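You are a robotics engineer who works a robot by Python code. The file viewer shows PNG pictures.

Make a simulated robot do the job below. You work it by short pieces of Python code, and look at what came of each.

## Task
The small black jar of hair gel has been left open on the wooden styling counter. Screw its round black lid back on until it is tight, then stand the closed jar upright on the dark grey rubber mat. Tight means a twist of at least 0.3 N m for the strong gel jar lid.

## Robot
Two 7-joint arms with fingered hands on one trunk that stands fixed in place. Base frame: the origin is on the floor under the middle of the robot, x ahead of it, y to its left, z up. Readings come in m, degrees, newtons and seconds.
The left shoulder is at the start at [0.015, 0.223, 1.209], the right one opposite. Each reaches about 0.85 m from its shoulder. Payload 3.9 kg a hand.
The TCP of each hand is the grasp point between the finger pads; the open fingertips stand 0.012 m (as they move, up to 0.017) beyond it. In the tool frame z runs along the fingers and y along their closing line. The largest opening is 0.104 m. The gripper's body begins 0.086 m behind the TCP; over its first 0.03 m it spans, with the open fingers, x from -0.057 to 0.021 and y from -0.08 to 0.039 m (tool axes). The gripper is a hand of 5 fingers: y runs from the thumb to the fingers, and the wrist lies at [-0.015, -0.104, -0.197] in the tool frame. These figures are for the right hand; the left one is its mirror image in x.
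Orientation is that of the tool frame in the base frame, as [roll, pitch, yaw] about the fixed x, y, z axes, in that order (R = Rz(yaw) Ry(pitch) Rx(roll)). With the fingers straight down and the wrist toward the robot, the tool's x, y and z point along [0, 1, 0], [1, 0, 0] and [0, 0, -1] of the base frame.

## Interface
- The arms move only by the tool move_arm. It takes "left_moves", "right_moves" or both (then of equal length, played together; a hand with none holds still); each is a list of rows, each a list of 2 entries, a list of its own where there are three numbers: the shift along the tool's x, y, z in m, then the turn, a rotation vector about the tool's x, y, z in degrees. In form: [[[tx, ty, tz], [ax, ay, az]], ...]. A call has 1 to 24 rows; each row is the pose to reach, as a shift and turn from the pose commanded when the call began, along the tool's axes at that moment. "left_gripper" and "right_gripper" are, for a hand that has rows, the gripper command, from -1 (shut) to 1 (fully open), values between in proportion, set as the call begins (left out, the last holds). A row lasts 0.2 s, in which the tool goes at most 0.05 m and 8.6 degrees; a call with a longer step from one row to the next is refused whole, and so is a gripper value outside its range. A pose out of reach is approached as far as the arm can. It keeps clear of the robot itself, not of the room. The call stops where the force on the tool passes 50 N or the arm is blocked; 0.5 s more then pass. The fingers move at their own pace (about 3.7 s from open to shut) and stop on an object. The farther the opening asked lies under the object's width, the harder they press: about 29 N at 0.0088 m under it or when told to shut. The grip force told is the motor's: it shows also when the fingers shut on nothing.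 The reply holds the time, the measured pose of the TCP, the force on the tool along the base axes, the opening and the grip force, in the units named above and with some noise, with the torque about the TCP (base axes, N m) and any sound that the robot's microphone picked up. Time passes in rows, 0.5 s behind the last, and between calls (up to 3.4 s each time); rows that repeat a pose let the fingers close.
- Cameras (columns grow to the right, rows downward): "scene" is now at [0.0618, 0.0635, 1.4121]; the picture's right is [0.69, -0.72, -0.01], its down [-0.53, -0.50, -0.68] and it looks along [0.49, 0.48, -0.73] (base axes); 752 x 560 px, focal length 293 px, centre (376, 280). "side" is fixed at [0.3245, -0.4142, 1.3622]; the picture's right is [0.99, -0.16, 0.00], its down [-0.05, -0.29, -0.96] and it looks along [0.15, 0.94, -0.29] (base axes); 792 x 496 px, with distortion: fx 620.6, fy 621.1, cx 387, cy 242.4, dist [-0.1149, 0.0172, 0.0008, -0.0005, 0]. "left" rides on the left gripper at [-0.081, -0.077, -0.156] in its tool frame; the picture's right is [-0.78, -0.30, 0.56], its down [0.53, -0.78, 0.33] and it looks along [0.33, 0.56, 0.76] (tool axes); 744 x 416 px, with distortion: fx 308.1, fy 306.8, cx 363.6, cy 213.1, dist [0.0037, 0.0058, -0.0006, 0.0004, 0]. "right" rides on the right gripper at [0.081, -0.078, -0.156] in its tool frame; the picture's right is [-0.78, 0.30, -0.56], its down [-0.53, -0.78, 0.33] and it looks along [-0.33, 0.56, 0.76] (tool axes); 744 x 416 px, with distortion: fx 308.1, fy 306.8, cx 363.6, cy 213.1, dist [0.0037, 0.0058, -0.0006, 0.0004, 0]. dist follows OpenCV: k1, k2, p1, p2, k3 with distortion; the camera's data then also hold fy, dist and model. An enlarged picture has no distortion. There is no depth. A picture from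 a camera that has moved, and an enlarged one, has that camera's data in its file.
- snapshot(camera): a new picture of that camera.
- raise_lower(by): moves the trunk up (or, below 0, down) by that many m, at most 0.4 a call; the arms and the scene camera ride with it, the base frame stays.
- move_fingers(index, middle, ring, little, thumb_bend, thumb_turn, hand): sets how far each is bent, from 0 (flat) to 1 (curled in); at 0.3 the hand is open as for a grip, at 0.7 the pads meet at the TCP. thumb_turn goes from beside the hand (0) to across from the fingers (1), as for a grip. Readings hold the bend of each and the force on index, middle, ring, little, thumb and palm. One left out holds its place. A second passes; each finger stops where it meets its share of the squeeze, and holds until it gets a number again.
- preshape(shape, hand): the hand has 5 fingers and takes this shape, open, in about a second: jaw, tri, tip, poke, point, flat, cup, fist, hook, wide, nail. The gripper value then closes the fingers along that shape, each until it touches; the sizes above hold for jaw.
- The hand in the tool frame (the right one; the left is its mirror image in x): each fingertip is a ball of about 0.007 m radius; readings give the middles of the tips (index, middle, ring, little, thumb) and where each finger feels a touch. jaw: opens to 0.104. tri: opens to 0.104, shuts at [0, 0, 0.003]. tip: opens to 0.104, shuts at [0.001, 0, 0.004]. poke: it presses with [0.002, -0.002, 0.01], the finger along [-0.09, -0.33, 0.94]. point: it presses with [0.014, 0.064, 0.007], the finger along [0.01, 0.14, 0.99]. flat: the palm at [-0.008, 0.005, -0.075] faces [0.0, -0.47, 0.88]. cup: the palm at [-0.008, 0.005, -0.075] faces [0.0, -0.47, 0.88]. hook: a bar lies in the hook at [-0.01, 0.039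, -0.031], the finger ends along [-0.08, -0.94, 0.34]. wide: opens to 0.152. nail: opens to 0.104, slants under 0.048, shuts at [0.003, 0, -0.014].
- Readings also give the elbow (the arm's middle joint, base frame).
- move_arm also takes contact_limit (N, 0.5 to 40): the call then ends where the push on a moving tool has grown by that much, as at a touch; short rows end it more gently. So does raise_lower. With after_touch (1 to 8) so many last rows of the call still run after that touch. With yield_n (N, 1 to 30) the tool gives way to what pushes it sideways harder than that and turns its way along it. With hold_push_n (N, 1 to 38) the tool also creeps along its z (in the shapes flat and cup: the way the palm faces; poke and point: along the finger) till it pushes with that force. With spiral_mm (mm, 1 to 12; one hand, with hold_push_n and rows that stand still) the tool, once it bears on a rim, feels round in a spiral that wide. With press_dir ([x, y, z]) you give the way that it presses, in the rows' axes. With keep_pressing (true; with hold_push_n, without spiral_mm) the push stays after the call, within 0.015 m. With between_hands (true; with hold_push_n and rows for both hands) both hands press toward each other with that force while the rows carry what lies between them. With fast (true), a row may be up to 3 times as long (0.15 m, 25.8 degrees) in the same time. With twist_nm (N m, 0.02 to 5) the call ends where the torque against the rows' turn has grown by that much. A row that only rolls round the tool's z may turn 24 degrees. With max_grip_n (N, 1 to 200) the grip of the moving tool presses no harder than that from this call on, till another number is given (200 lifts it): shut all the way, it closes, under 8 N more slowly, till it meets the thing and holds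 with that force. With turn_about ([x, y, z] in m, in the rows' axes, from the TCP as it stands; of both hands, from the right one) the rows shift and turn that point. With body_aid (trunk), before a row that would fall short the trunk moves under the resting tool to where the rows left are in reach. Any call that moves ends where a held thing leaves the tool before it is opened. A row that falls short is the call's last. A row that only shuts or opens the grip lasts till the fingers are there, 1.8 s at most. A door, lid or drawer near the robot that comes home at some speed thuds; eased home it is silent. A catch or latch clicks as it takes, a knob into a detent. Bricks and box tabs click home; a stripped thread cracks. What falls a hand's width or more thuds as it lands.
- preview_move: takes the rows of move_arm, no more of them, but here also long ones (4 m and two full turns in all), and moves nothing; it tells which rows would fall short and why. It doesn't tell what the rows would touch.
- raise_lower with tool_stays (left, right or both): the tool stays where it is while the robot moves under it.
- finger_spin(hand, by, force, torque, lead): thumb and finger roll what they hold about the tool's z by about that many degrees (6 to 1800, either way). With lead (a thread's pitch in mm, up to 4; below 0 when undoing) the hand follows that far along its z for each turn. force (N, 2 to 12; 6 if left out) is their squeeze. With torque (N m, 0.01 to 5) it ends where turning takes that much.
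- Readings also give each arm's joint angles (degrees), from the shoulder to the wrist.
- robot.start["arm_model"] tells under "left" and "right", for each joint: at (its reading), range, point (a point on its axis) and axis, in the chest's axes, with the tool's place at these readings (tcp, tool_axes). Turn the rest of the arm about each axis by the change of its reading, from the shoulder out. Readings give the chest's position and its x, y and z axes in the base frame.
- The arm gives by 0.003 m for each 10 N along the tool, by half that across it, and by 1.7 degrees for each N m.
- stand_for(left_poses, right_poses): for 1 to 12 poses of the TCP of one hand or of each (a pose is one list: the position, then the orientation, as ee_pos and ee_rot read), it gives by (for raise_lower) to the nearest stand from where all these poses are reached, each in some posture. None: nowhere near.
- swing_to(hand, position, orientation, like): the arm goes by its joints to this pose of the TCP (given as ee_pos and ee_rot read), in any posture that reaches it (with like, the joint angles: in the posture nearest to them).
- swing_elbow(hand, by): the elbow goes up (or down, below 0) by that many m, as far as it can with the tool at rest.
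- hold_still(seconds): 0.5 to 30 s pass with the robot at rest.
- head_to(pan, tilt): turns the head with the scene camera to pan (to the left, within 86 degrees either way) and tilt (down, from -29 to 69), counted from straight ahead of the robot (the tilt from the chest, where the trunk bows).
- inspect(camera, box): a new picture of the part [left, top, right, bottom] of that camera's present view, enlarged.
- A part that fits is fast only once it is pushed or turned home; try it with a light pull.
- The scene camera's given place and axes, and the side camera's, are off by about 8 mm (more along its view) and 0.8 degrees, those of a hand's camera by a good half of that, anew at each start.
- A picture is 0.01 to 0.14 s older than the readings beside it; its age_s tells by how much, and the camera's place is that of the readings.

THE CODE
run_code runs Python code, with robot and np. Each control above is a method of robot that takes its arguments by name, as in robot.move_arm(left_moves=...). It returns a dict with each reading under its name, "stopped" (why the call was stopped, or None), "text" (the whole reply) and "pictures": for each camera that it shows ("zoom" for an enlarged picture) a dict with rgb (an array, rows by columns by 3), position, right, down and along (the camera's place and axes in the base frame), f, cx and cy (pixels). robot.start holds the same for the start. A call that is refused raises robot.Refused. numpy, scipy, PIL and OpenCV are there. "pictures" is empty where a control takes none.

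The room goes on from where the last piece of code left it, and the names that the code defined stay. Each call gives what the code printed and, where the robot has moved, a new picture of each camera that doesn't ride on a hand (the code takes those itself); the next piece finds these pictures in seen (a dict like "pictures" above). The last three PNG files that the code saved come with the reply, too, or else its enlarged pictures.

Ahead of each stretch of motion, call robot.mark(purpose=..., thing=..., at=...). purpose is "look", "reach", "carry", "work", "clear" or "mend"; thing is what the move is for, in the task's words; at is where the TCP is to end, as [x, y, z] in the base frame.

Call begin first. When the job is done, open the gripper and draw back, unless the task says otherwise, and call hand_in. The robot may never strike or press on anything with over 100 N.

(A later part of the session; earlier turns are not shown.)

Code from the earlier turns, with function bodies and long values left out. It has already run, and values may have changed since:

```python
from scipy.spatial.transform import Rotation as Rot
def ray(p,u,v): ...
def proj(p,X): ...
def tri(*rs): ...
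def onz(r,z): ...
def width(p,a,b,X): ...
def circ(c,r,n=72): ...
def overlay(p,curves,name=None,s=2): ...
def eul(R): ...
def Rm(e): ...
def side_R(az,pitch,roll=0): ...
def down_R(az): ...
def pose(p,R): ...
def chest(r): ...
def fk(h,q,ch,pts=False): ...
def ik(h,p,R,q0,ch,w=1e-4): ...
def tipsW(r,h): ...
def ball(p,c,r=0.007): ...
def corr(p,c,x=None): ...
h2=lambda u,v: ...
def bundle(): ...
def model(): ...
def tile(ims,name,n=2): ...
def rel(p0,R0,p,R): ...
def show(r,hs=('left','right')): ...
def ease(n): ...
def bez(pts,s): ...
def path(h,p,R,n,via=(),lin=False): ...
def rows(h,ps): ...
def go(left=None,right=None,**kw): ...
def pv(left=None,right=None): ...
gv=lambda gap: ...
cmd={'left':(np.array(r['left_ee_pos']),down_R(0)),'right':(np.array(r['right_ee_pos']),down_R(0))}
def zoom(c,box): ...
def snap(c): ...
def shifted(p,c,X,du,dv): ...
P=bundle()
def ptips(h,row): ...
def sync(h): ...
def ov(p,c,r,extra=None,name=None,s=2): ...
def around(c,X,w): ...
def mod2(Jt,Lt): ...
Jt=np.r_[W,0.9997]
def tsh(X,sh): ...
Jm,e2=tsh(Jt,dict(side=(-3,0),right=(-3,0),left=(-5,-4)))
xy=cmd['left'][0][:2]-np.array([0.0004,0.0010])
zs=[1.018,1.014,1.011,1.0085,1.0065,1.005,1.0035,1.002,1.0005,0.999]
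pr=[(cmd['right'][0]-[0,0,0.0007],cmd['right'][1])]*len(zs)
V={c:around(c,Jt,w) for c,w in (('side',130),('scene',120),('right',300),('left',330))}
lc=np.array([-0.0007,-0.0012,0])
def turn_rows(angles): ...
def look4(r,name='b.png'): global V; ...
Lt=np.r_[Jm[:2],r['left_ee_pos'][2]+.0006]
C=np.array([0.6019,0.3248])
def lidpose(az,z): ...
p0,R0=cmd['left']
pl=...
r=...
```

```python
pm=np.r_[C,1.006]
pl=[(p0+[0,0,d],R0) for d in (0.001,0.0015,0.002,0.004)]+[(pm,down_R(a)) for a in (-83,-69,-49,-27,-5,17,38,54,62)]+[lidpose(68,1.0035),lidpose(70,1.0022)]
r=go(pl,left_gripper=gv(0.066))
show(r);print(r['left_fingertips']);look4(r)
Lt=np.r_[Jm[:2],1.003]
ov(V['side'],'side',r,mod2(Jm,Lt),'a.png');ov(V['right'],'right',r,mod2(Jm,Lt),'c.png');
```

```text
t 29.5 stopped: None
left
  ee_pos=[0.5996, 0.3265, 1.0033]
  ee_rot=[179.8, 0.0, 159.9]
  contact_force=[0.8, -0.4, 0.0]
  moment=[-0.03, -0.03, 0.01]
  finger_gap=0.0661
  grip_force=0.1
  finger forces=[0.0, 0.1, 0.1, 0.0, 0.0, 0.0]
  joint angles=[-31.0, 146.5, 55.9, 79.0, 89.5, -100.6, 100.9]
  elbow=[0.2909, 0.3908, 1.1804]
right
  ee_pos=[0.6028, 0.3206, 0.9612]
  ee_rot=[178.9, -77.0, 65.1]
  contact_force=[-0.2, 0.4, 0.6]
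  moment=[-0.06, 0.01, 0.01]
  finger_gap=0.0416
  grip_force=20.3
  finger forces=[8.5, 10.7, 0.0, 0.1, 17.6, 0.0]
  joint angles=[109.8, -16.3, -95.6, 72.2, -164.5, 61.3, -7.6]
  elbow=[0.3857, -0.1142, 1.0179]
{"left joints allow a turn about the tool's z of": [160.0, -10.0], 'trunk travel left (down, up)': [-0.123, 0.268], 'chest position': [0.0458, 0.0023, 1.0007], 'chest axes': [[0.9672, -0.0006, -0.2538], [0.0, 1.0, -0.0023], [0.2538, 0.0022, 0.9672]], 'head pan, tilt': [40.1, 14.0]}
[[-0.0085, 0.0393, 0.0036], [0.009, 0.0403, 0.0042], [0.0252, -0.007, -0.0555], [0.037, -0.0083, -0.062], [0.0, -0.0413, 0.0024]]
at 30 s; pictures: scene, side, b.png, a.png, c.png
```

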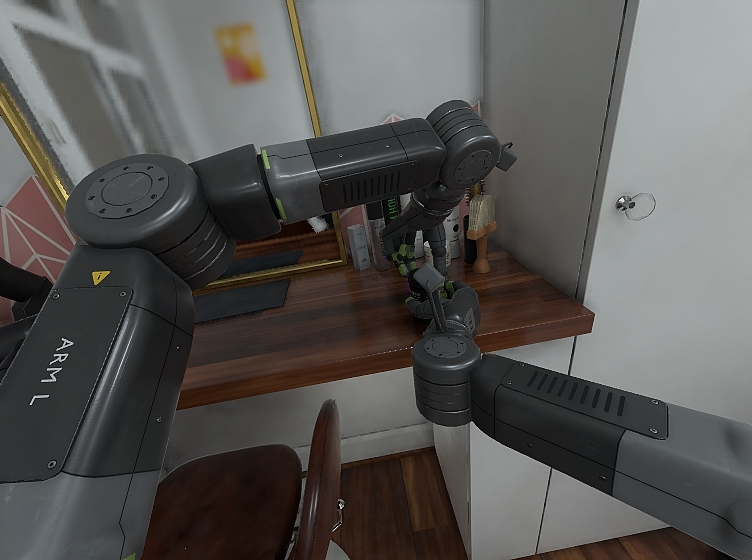

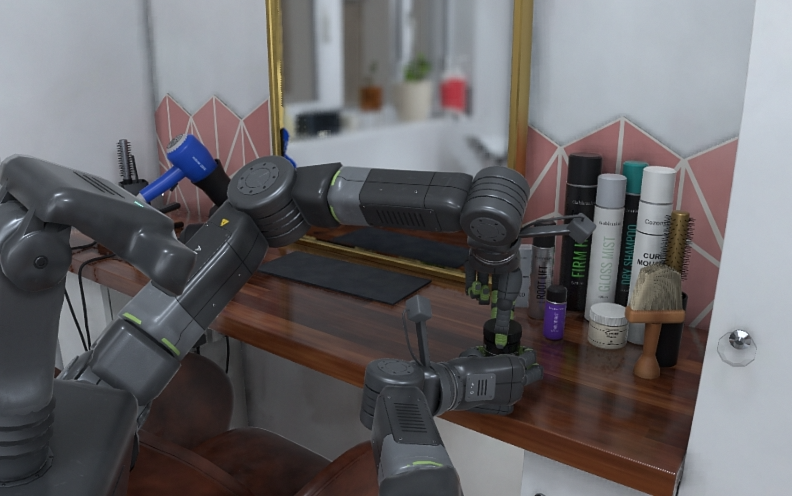

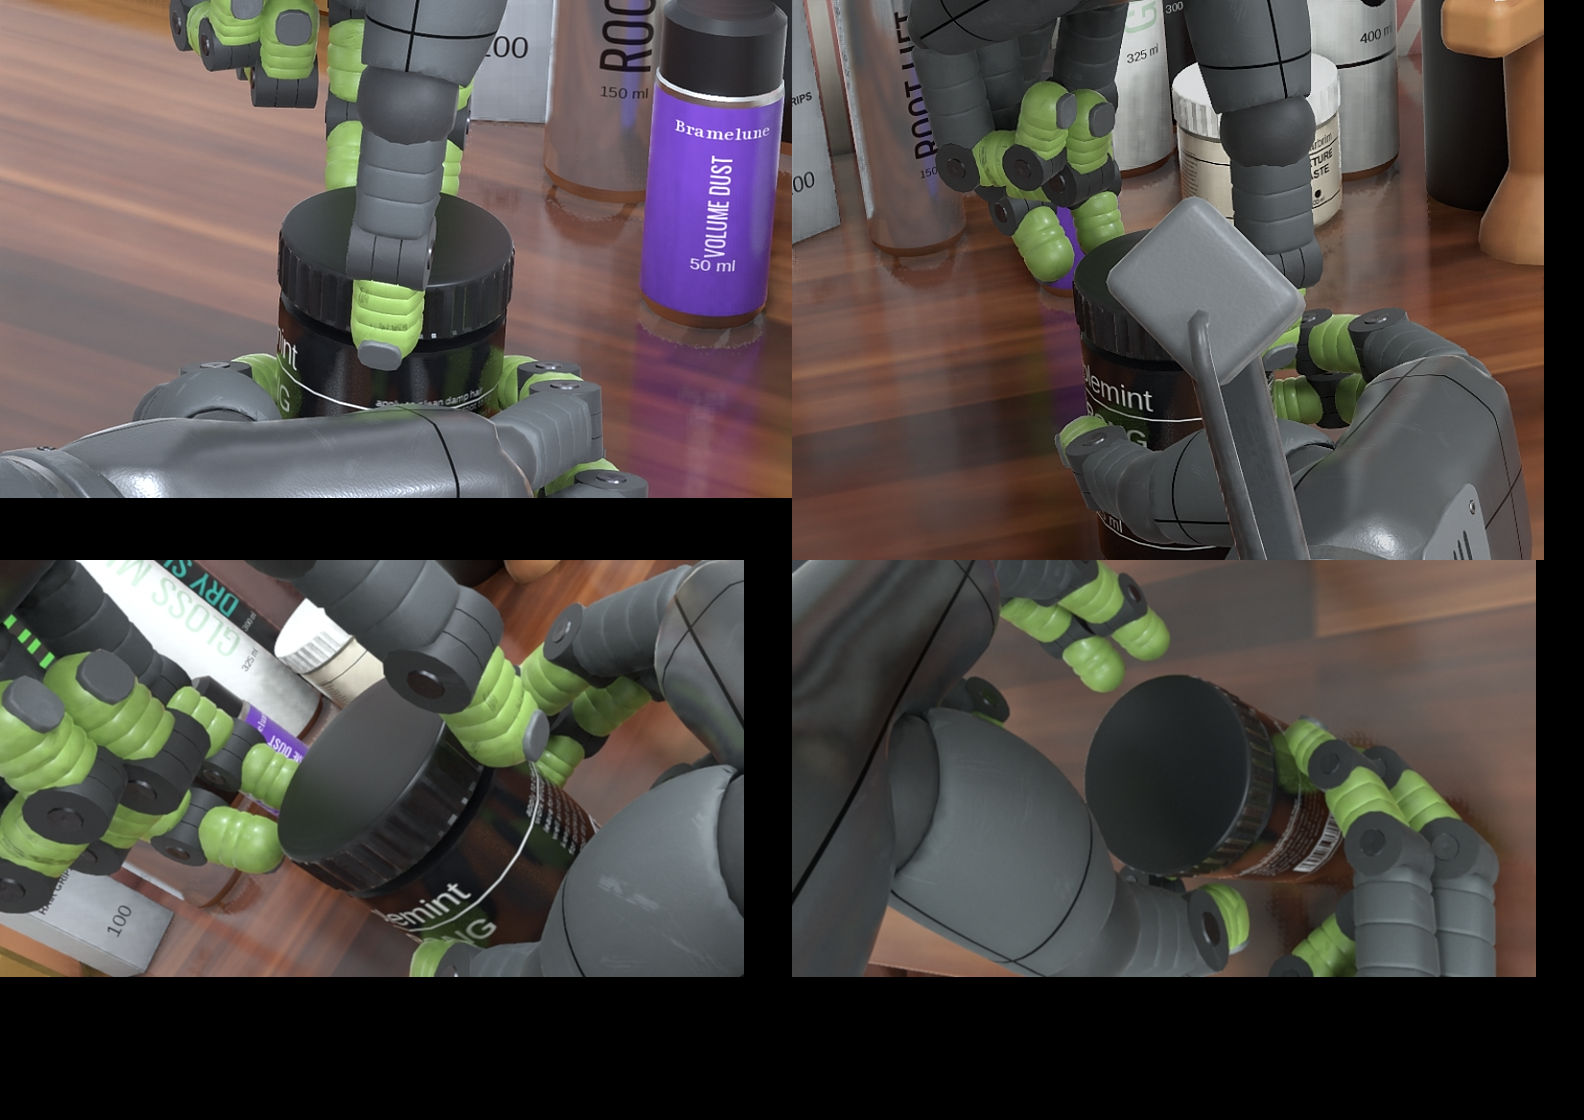

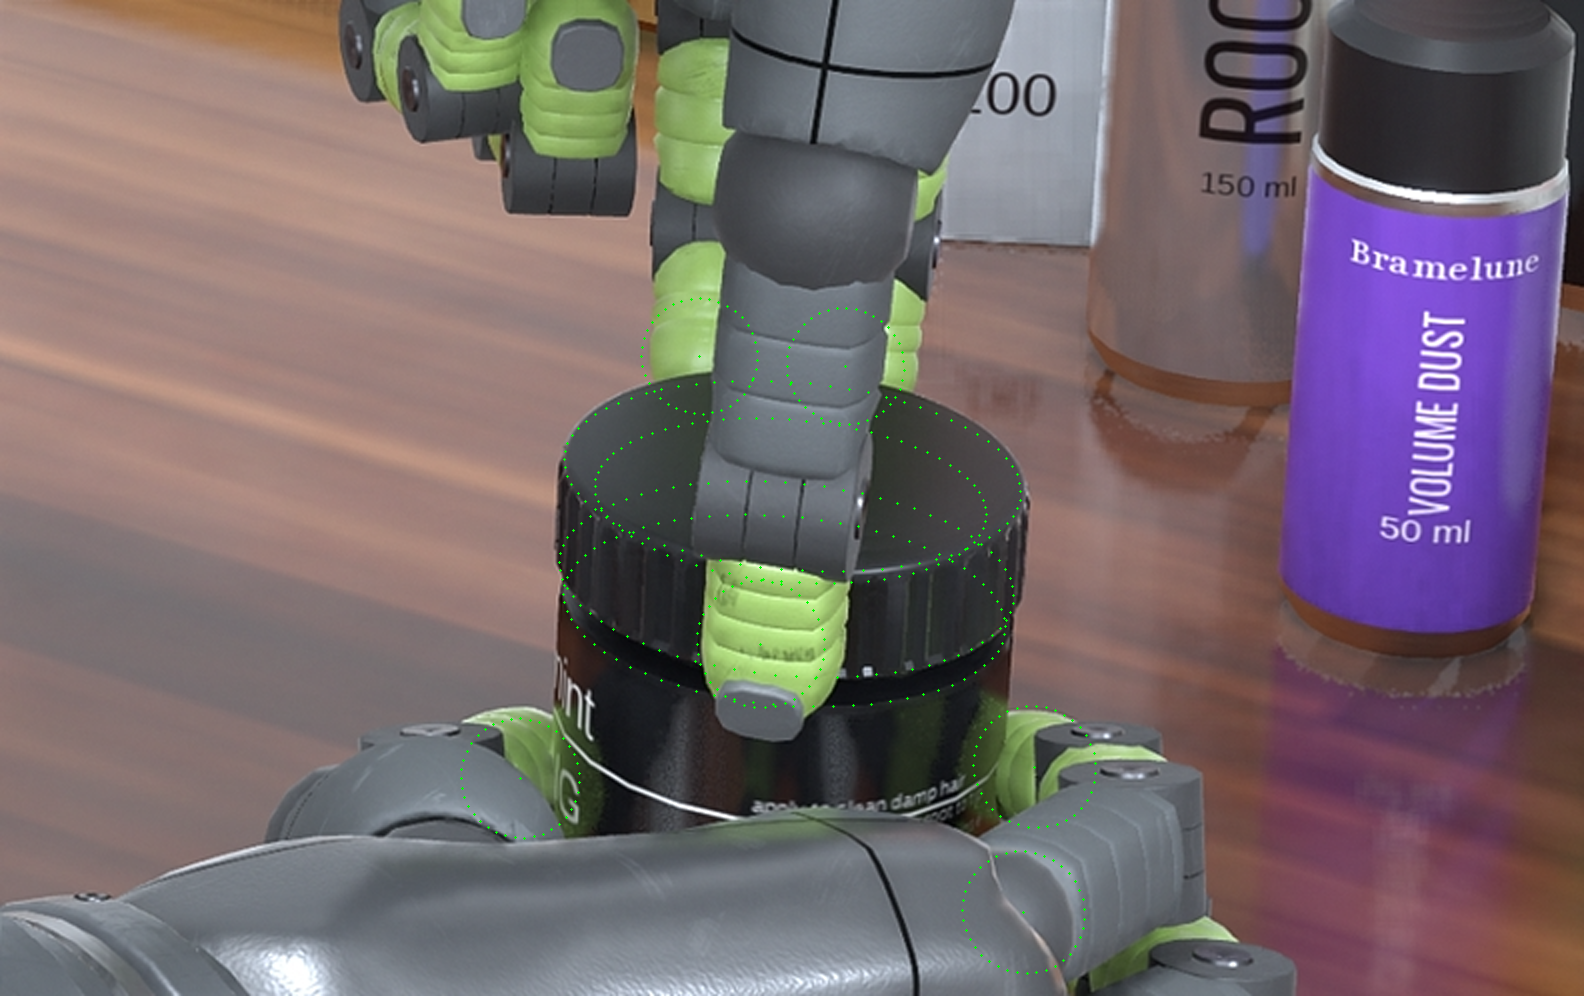

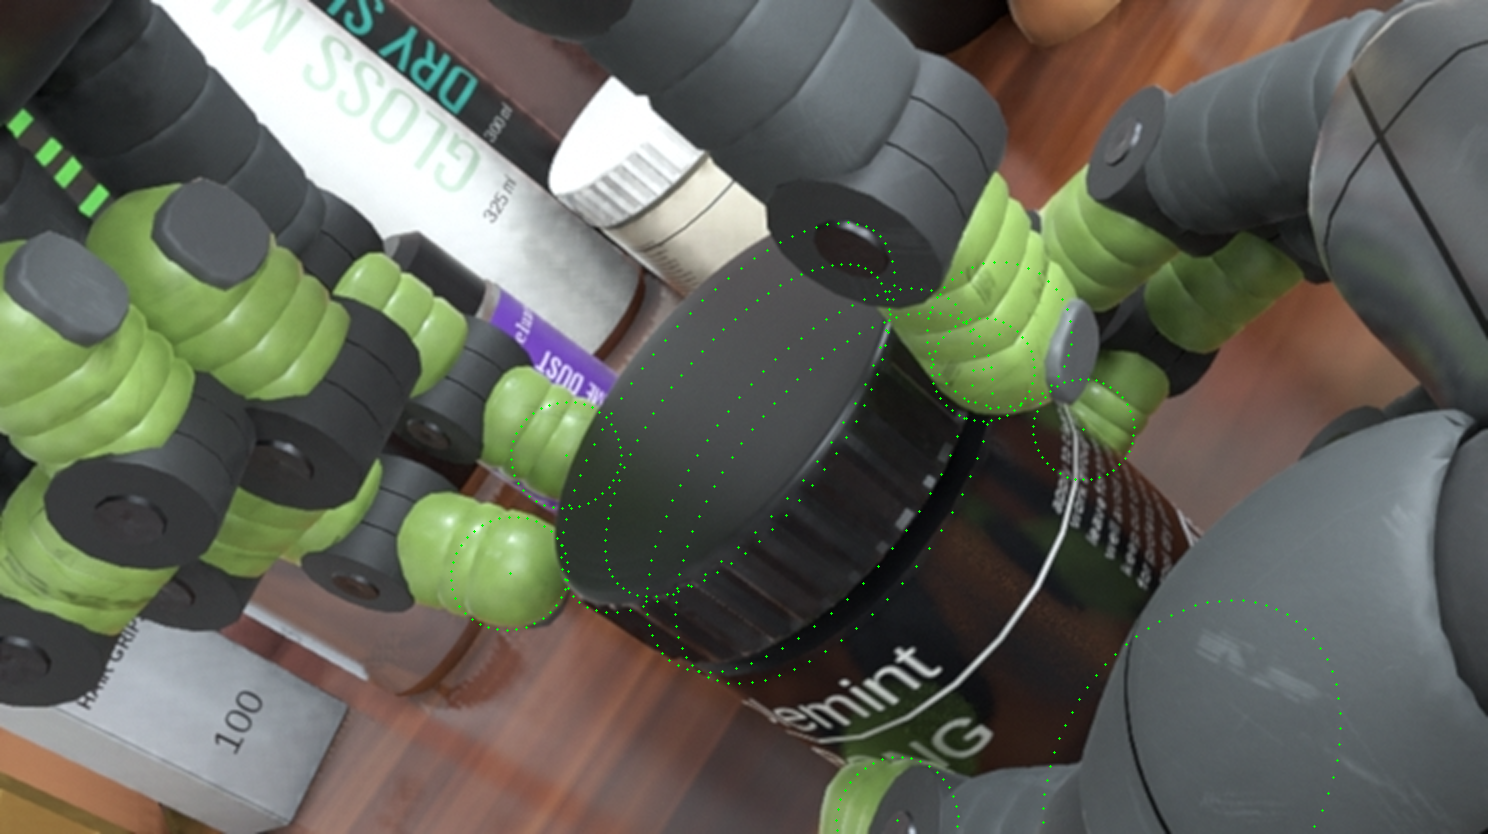

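```python
robot.mark(purpose='work',thing='round black lid',at=[0.602,0.3255,1.001])
pc=(cmd['left'][0]+[0.0012,0,-0.0012],cmd['left'][1])
r=go([pc]*5,left_gripper=-1);show(r)
if r['left_grip_force']>15 and r['stopped'] is None:
    pl=turn_rows([3]+list(np.arange(9,154,8))+[158])
    r=go(pl,hold_push_n=3,twist_nm=0.42);show(r);r8=r
    sync('left')
look4(r)
ov(V['side'],'side',r,mod2(Jm,Lt),'a.png');
```

```text
t 31.0 stopped: None
left
  ee_pos=[0.6024, 0.3265, 1.0017]
  ee_rot=[179.9, -0.1, 159.8]
  contact_force=[-1.1, -0.6, 0.5]
  moment=[-0.02, 0.0, -0.03]
  finger_gap=0.0442
  grip_force=19.9
  finger forces=[7.4, 7.6, 0.0, 0.0, 15.8, 0.0]
  joint angles=[-31.2, 146.7, 55.9, 78.8, 89.5, -100.3, 100.8]
  elbow=[0.2915, 0.3887, 1.1789]
right
  ee_pos=[0.6029, 0.3209, 0.9608]
  ee_rot=[178.9, -76.9, 65.1]
  contact_force=[0.6, 0.9, -0.2]
  moment=[-0.02, 0.02, 0.03]
  finger_gap=0.0416
  grip_force=20.3
  finger forces=[8.7, 10.5, 0.1, 0.1, 17.8, 0.0]
  joint angles=[109.8, -16.3, -95.6, 72.2, -164.5, 61.2, -7.7]
  elbow=[0.3857, -0.1142, 1.0179]
{"left joints allow a turn about the tool's z of": [160.0, -10.0], 'trunk travel left (down, up)': [-0.123, 0.268], 'chest position': [0.046, 0.0022, 1.0007], 'chest axes': [[0.9672, -0.0006, -0.2541], [0.0, 1.0, -0.0022], [0.2541, 0.0022, 0.9672]], 'head pan, tilt': [40.1, 14.0]}
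t 36.4 stopped: stopped in row 21 (left hand): the torque grew by the amount asked; the commanded pose is now the measured one
left
  ee_pos=[0.6044, 0.3244, 0.9998]
  ee_rot=[179.7, -0.3, 10.6]
  contact_force=[-1.7, -0.6, 1.9]
  moment=[-0.03, 0.02, 0.34]
  finger_gap=0.0405
  grip_force=19.7
  finger forces=[9.7, 9.9, 0.1, 0.0, 18.3, 0.0]
  joint angles=[-49.0, 136.8, 79.6, 48.5, 134.7, -95.6, -66.8]
  elbow=[0.3073, 0.4326, 1.1001]
right
  ee_pos=[0.6028, 0.3206, 0.9612]
  ee_rot=[178.9, -76.9, 63.6]
  contact_force=[0.8, 0.3, -2.1]
  moment=[0.0, -0.01, -0.4]
  finger_gap=0.04
  grip_force=20.5
  finger forces=[8.1, 9.7, 0.0, 0.1, 16.7, 0.1]
  joint angles=[109.9, -16.9, -95.5, 71.9, -164.3, 62.9, -7.5]
  elbow=[0.3879, -0.1083, 1.0136]
{"left joints allow a turn about the tool's z of": [10.0, -160.0], 'trunk travel left (down, up)': [-0.124, 0.268], 'chest position': [0.0452, 0.0024, 0.9993], 'chest axes': [[0.9673, -0.0008, -0.2538], [0.0001, 1.0, -0.0029], [0.2538, 0.0028, 0.9673]], 'head pan, tilt': [40.1, 14.0], 'stopped in row 21 (left hand)': 'the torque grew by the amount asked; the commanded pose is now the measured one'}
cmd left [0.6041 0.3243 0.999 ] [-179.9539   -0.2753   10.0162]
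at 36 s; pictures: scene, side, b.png, a.png
```

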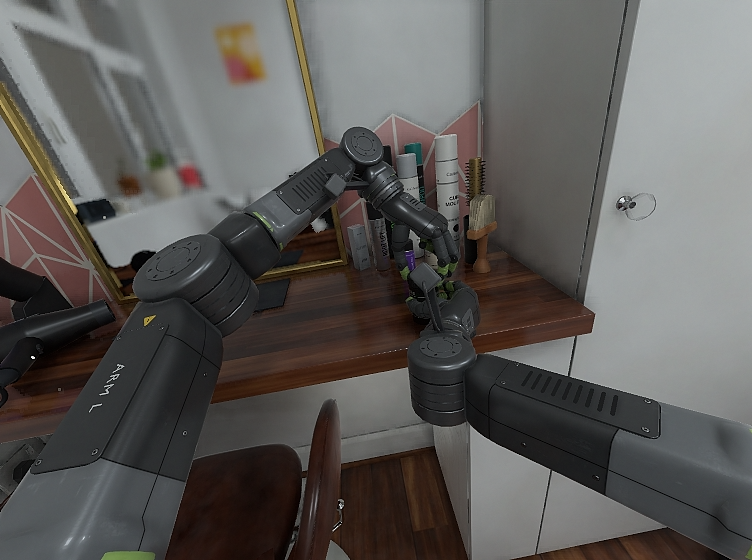

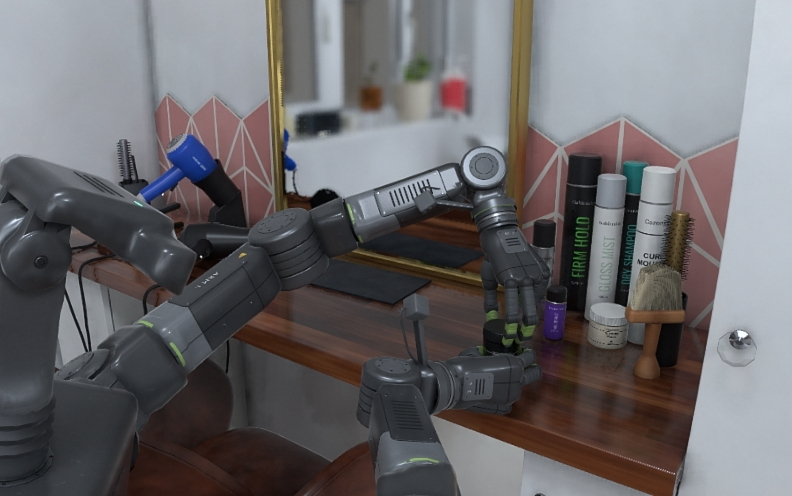

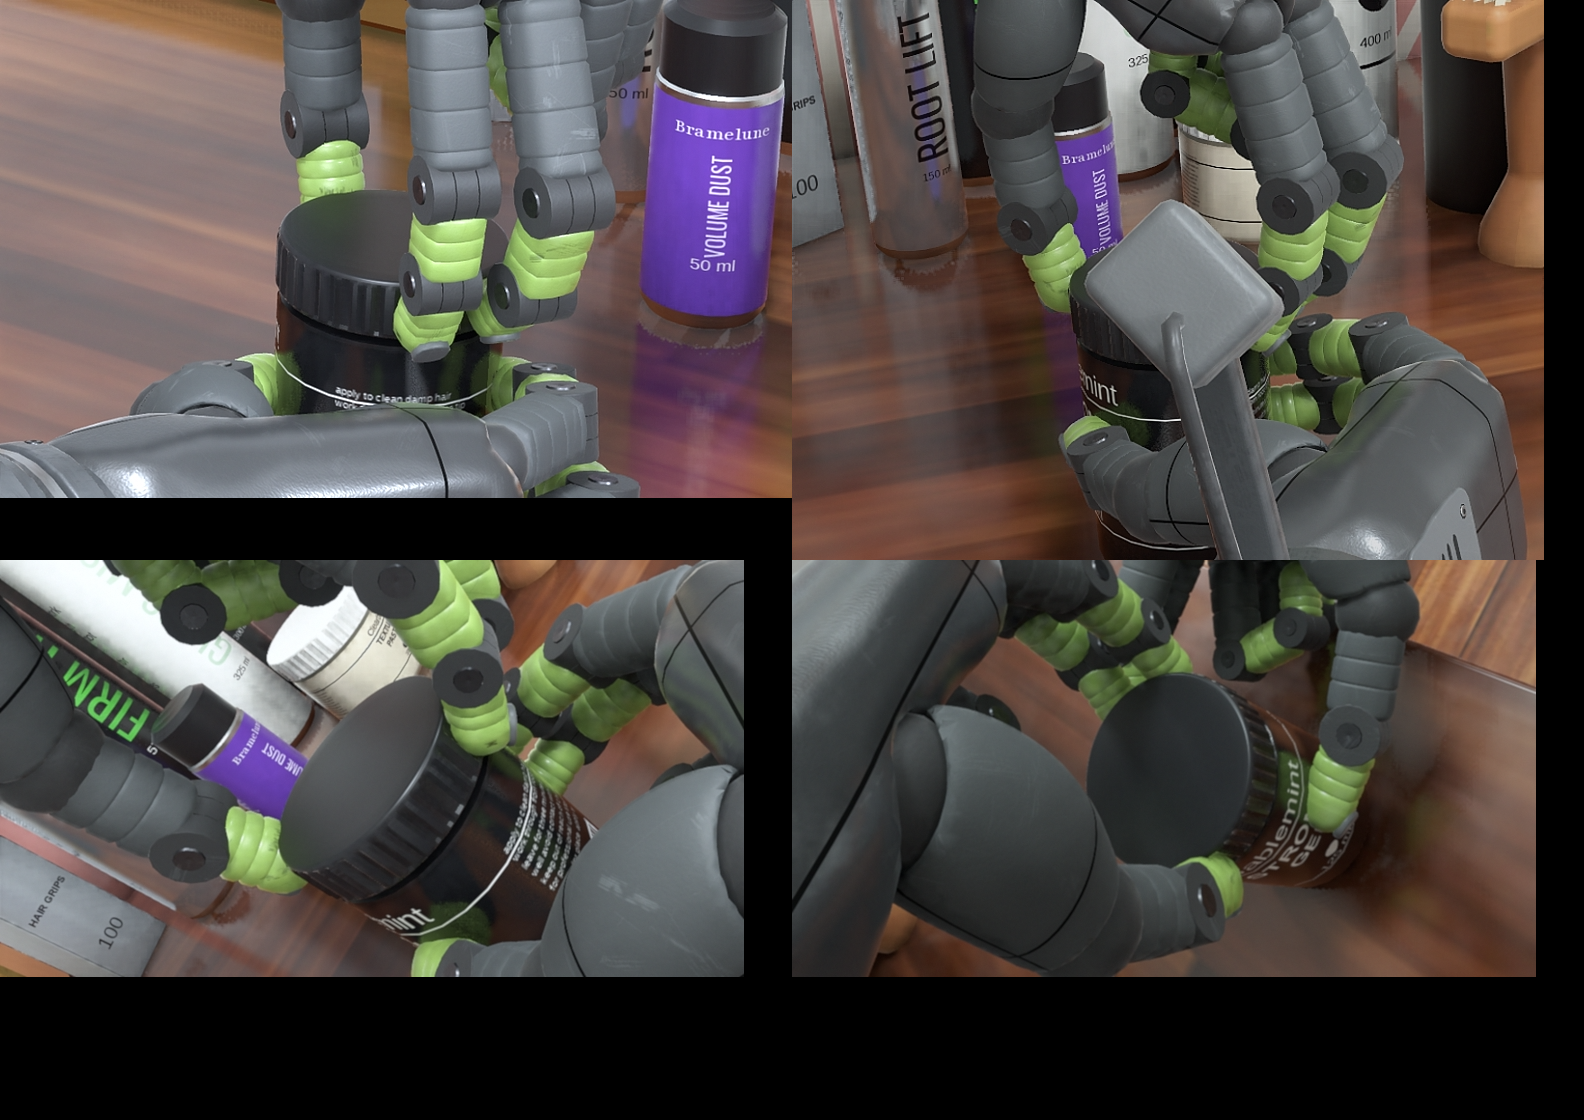

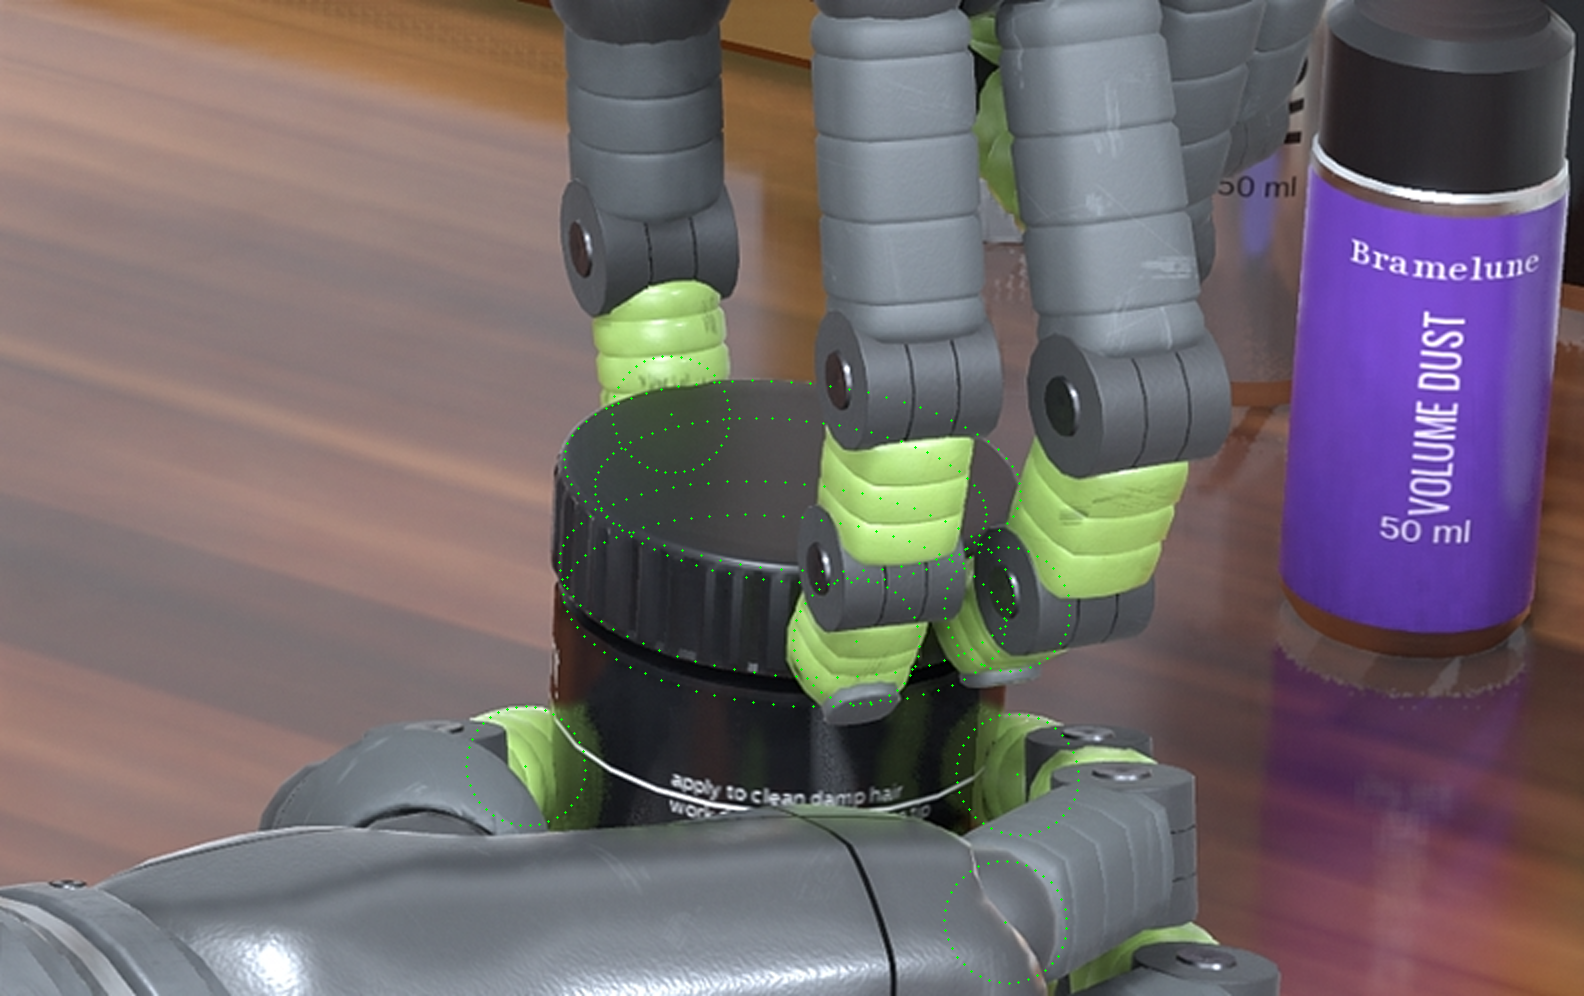

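```python
print(r8['left_touch'],r8['right_touch'],r8['left_fingertips'],r8['right_fingertips'])
sync('right')
robot.mark(purpose='work',thing='round black lid',at=[0.604,0.324,0.999])
ang=[0,0,1,2.5,4,5.5,7,8.5,10,11.5,13]
lc=cmd['left'][1].T@(np.r_[0.6014,0.3258,cmd['left'][0][2]]-cmd['left'][0]);print(lc)
pl=turn_rows(ang);pv(pl)
r=go(pl,[cmd['right']]*len(ang),left_gripper=-1,right_gripper=-1,max_grip_n=30,twist_nm=0.16);show(r);r9=r
print(r['left_touch'],r['right_touch'])
sync('left');sync('right')
look4(r)
ov(V['side'],'side',r,mod2(Jm,Lt),'a.png');
```

```text
[[-0.0096, 0.0233, 0.0035], [0.0085, 0.0227, 0.0045], None, None, [-0.0007, -0.0274, 0.0021]] [[0.0076, 0.0208, 0.0034], [-0.0098, 0.0202, 0.0035], None, None, [0.0001, -0.0279, 0.0035]] [[-0.01, 0.0274, 0.0037], [0.0104, 0.0259, 0.0039], [0.025, -0.0042, -0.066], [0.037, -0.0047, -0.0712], [-0.0005, -0.0328, 0.0027]] [[0.0076, 0.0249, 0.0041], [-0.0097, 0.0251, 0.0028], [-0.0254, -0.0045, -0.0644], [-0.0367, -0.005, -0.0693], [0.0006, -0.0323, 0.0033]]
cmd right [0.6031 0.3198 0.9617] [178.4639 -77.1311  64.7996]
[-0.0024 -0.002  -0.    ]
every row is in reach
left fingertips at the last pose, as now bent (base frame): [[0.592, 0.297, 0.995], [0.612, 0.297, 0.995], [0.629, 0.326, 1.065], [0.641, 0.327, 1.07], [0.605, 0.357, 0.996]]
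t 39.1 stopped: stopped in row 8 (left hand): the torque grew by the amount asked; the commanded pose is now the measured one
left
  ee_pos=[0.6049, 0.3244, 1.0]
  ee_rot=[179.6, -0.2, 5.3]
  contact_force=[-1.4, -0.1, 1.5]
  moment=[-0.05, 0.04, 0.38]
  finger_gap=0.0377
  grip_force=29.4
  finger forces=[15.0, 14.2, 0.1, 0.1, 27.2, 0.0]
  joint angles=[-49.9, 139.2, 80.2, 44.0, 135.6, -99.7, -72.3]
  elbow=[0.3203, 0.4225, 1.0989]
right
  ee_pos=[0.6032, 0.3201, 0.9612]
  ee_rot=[179.5, -76.7, 62.5]
  contact_force=[1.7, -0.4, -2.0]
  moment=[-0.01, 0.05, -0.45]
  finger_gap=0.0342
  grip_force=28.5
  finger forces=[14.1, 15.5, 0.0, 0.1, 28.2, 0.1]
  joint angles=[109.9, -17.1, -95.4, 71.8, -164.0, 63.6, -7.5]
  elbow=[0.3869, -0.1089, 1.0188]
{"left joints allow a turn about the tool's z of": [10.0, -160.0], "right joints allow a turn about the tool's z of": [290.0, -10.0], 'trunk travel left (down, up)': [-0.124, 0.268], 'chest position': [0.0457, 0.0023, 0.9993], 'chest axes': [[0.9671, -0.0007, -0.2543], [0.0, 1.0, -0.0028], [0.2543, 0.0027, 0.9671]], 'head pan, tilt': [40.1, 14.0], 'stopped in row 8 (left hand)': 'the torque grew by the amount asked; the commanded pose is now the measured one'}
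[[-0.0071, 0.0232, 0.0045], [0.0086, 0.0219, 0.004], None, None, [-0.0009, -0.0276, 0.0032]] [[0.0089, 0.0203, 0.0033], [-0.0093, 0.0208, 0.0028], None, None, [-0.0004, -0.0278, 0.0025]]
cmd left [0.6038 0.324  0.9996] [179.9     -0.3174   4.733 ]
cmd right [0.6031 0.3195 0.9619] [179.1041 -77.03    63.2762]
at 39 s; pictures: scene, side, b.png, a.png
```

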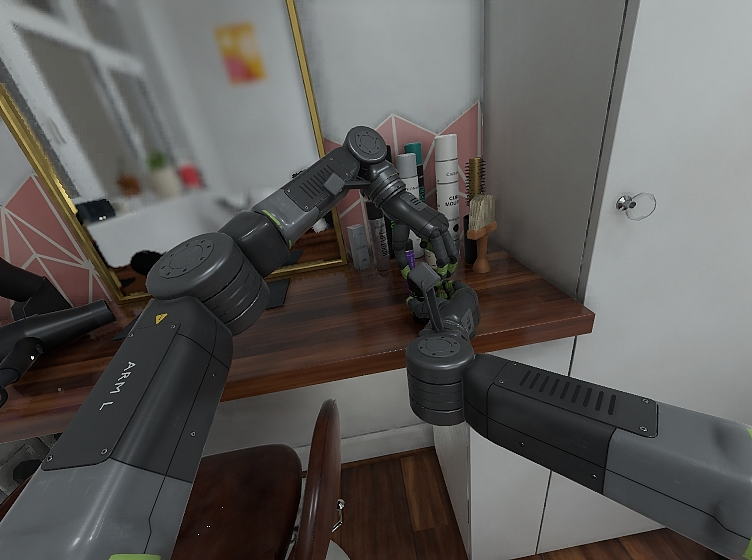

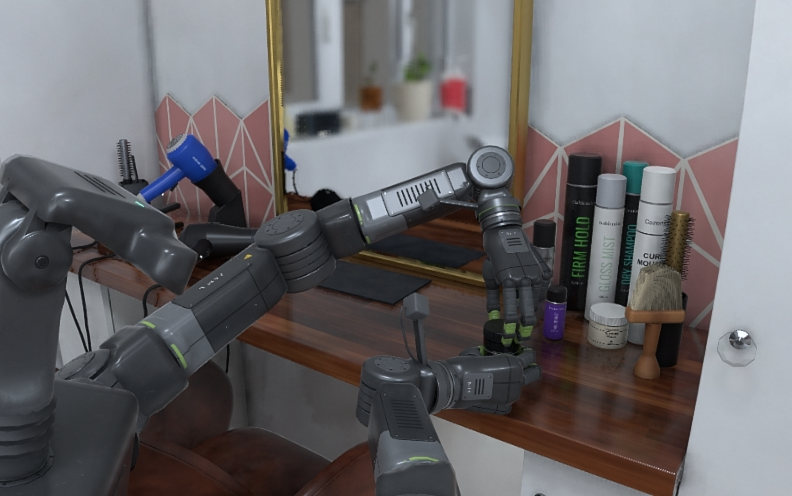

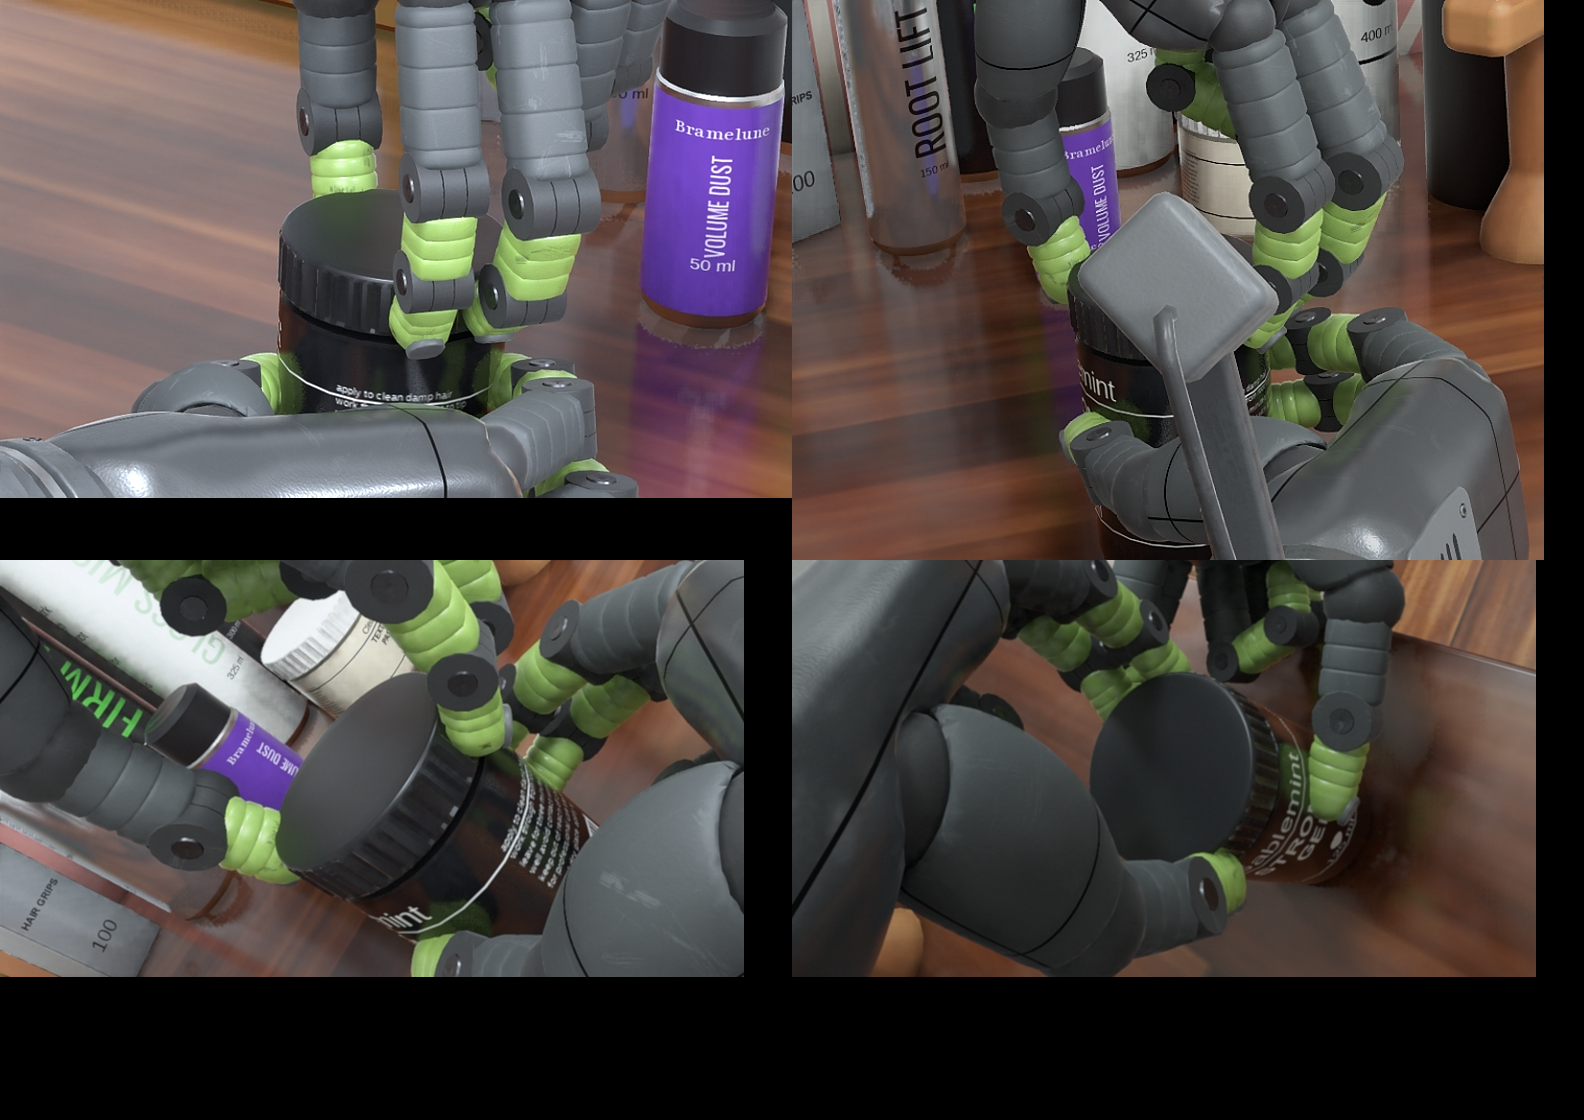

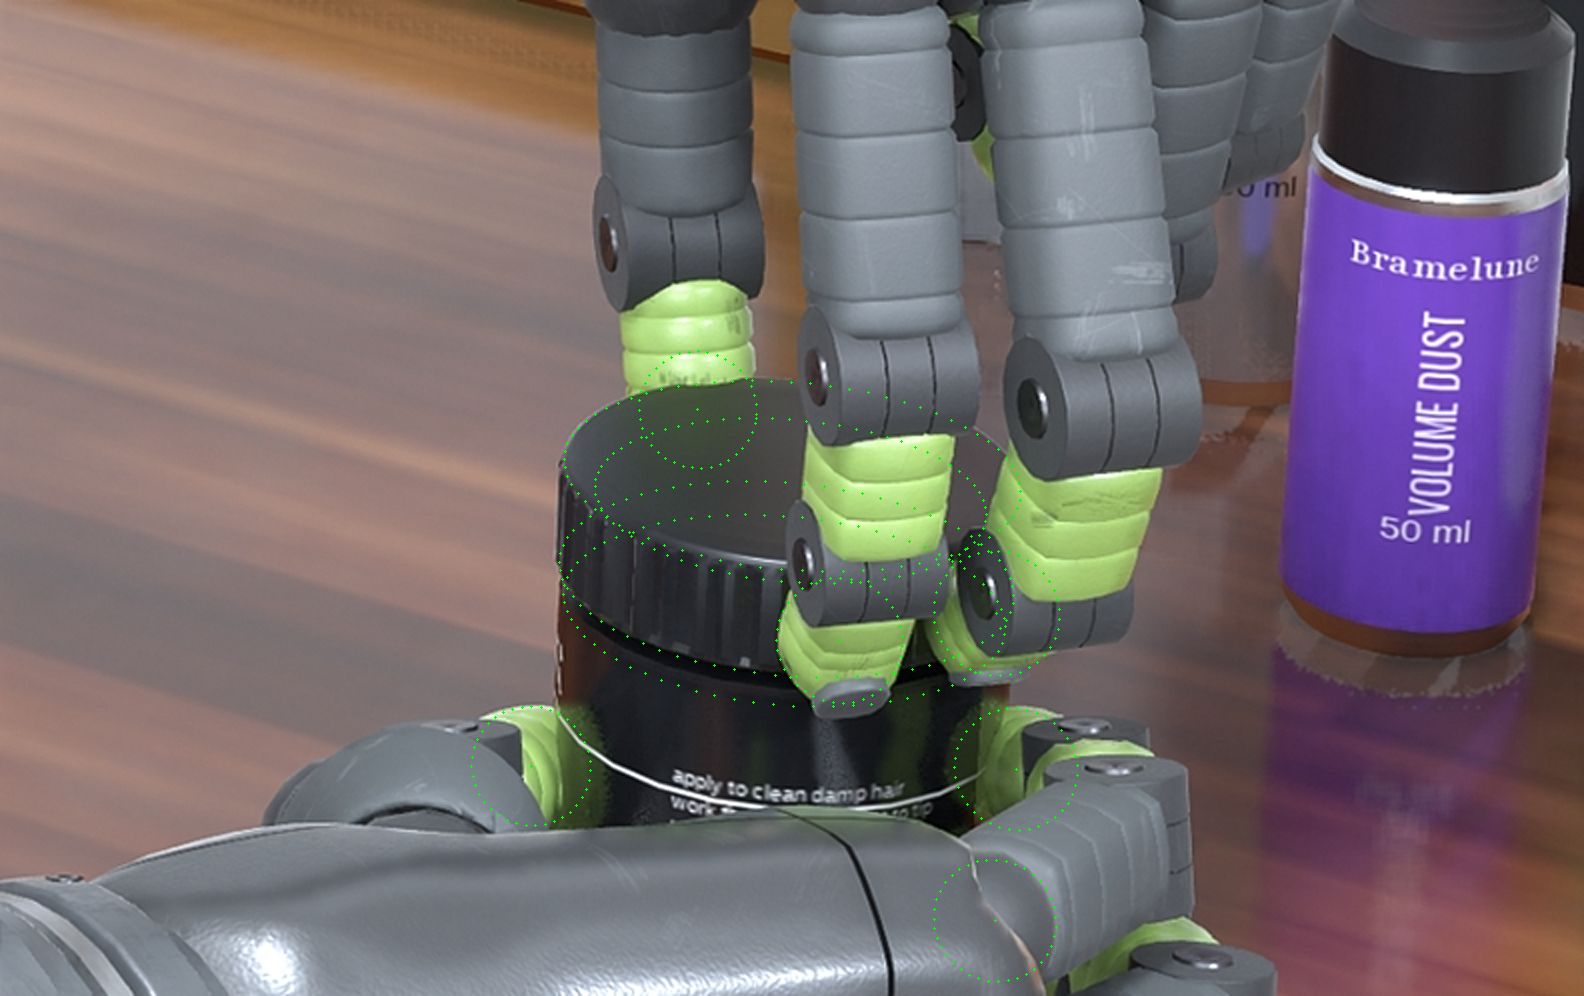

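```python
p0,R0=cmd['right'];f=np.array([np.cos(np.radians(62)),np.sin(np.radians(62)),0])
pe=p0-0.15*f+[0.01,-0.02,0.02]
pr=[(p0,R0)]*4+path('right',pe,side_R(58,13),8,via=[p0-0.09*f+[0,0,.003]])
pv(right=pr)
robot.mark(purpose='clear',thing='jar of hair gel',at=[float(v) for v in pe])
r=go(right=pr,right_gripper=gv(0.09));show(r)
sync('left')
u=(P['mfl']-P['mfr']);u/=np.linalg.norm(u);v=(P['mbr']-P['mfr']);v/=np.linalg.norm(v)
for a,b in ((0.18,0.072),(0.14,0.072),(0.10,0.07)):
    M=P['mfr']+a*u+b*v
    for az in (0,20,40):
        print(M,az,robot.preview_move(left_moves=rows('left',path('left',[M[0],M[1],1.03],down_R(az),10,via=[[0.57,0.35,1.08],[0.47,0.6,1.06]])+[(np.array([M[0],M[1],z]),down_R(az)) for z in (1.003,1.06)]))['text'].split('\n')[0])
look4(r)
```

```text
every row is in reach
right fingertips at the last pose, as now bent (base frame): [[0.566, 0.159, 0.99], [0.564, 0.155, 0.972], [0.502, 0.111, 0.972], [0.498, 0.105, 0.962], [0.517, 0.187, 0.981]]
t 43.1 stopped: None
left
  ee_pos=[0.6047, 0.324, 0.9998]
  ee_rot=[179.8, -0.2, 4.7]
  contact_force=[0.4, -0.2, 0.1]
  moment=[0.02, -0.06, 0.04]
  finger_gap=0.0389
  grip_force=19.9
  finger forces=[10.7, 8.8, 0.1, 0.0, 19.6, 0.0]
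  joint angles=[-50.1, 139.5, 80.2, 43.3, 135.7, -100.3, -73.3]
  elbow=[0.3196, 0.4252, 1.0977]
right
  ee_pos=[0.5424, 0.1671, 0.9828]
  ee_rot=[179.1, -76.8, 58.9]
  contact_force=[0.6, 0.5, 0.6]
  moment=[0.0, -0.01, -0.01]
  finger_gap=0.0879
  grip_force=0.1
  finger forces=[0.0, 0.0, 0.0, 0.0, 0.0, 0.1]
  joint angles=[114.5, 6.6, -94.3, 112.2, -162.4, 83.3, -2.5]
  elbow=[0.4039, -0.2418, 1.0487]
{"right joints allow a turn about the tool's z of": [260.0, -20.0], 'trunk travel left (down, up)': [-0.124, 0.268], 'chest position': [0.0459, 0.0005, 1.0], 'chest axes': [[0.9672, -0.0004, -0.2538], [0.0, 1.0, -0.0017], [0.2538, 0.0016, 0.9672]], 'head pan, tilt': [40.1, 14.0]}
cmd left [0.6038 0.324  0.9996] [179.8943  -0.317    4.733 ]
[0.4137 0.8093 0.9167] 0 left hand would fall short: row 8, 9, 10, 11, 12 (row 8: the arm is stretched; short by 0.023 m and 3.0 degrees; no clear posture reaches the last pose from here; with body_aid the robot looks for a place from which the rows are in reach)
[0.4137 0.8093 0.9167] 20 left hand would fall short: row 9, 10, 11, 12 (row 9: joint 4 at its end (1 is at the shoulder); short by 0.012 m and 2.0 degrees; no clear posture reaches the last pose from here; it does with the tool turned by [27.0, -13.0, 0.0] degrees about the base axes; with body_aid the robot looks for a place from which the rows are in reach)
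[0.4137 0.8093 0.9167] 40 left hand would fall short: row 12 (row 12: joint 4 at its end (1 is at the shoulder); short by 0.021 m and 0.0 degrees; the last pose is in reach with the trunk moved by 0.05 m; with body_aid the robot looks for a place from which the rows are in reach)
[0.4432 0.7824 0.9167] 0 left hand would fall short: row 8, 9, 10, 11, 12 (row 8: the arm is stretched; short by 0.008 m and 1.0 degrees; no clear posture reaches the last pose from here; it does with the tool turned by [21.0, -21.0, 0.0] degrees about the base axes; with body_aid the robot looks for a place from which the rows are in reach)
[0.4432 0.7824 0.9167] 20 left hand would fall short: row 10, 12 (row 10: joint 4 at its end (1 is at the shoulder); short by 0.023 m and 4.0 degrees; the last pose is in reach with the trunk moved by 0.15 m; with body_aid the robot looks for a place from which the rows are in reach)
[0.4432 0.7824 0.9167] 40 every row is in reach
[0.4714 0.7539 0.9167] 0 left hand would fall short: row 9, 10, 11, 12 (row 9: joint 4 at its end (1 is at the shoulder); short by 0.036 m and 5.0 degrees; no clear posture reaches the last pose from here; it does with the tool turned by [30.0, 0.0, 0.0] degrees about the base axes; with body_aid the robot looks for a place from which the rows are in reach)
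[0.4714 0.7539 0.9167] 20 left hand would fall short: row 12 (row 12: joint 4 at its end (1 is at the shoulder); short by 0.021 m and 0.0 degrees; the last pose is in reach with the trunk moved by 0.05 m; with body_aid the robot looks for a place from which the rows are in reach)
[0.4714 0.7539 0.9167] 40 every row is in reach
at 43 s; pictures: scene, side, b.png
```

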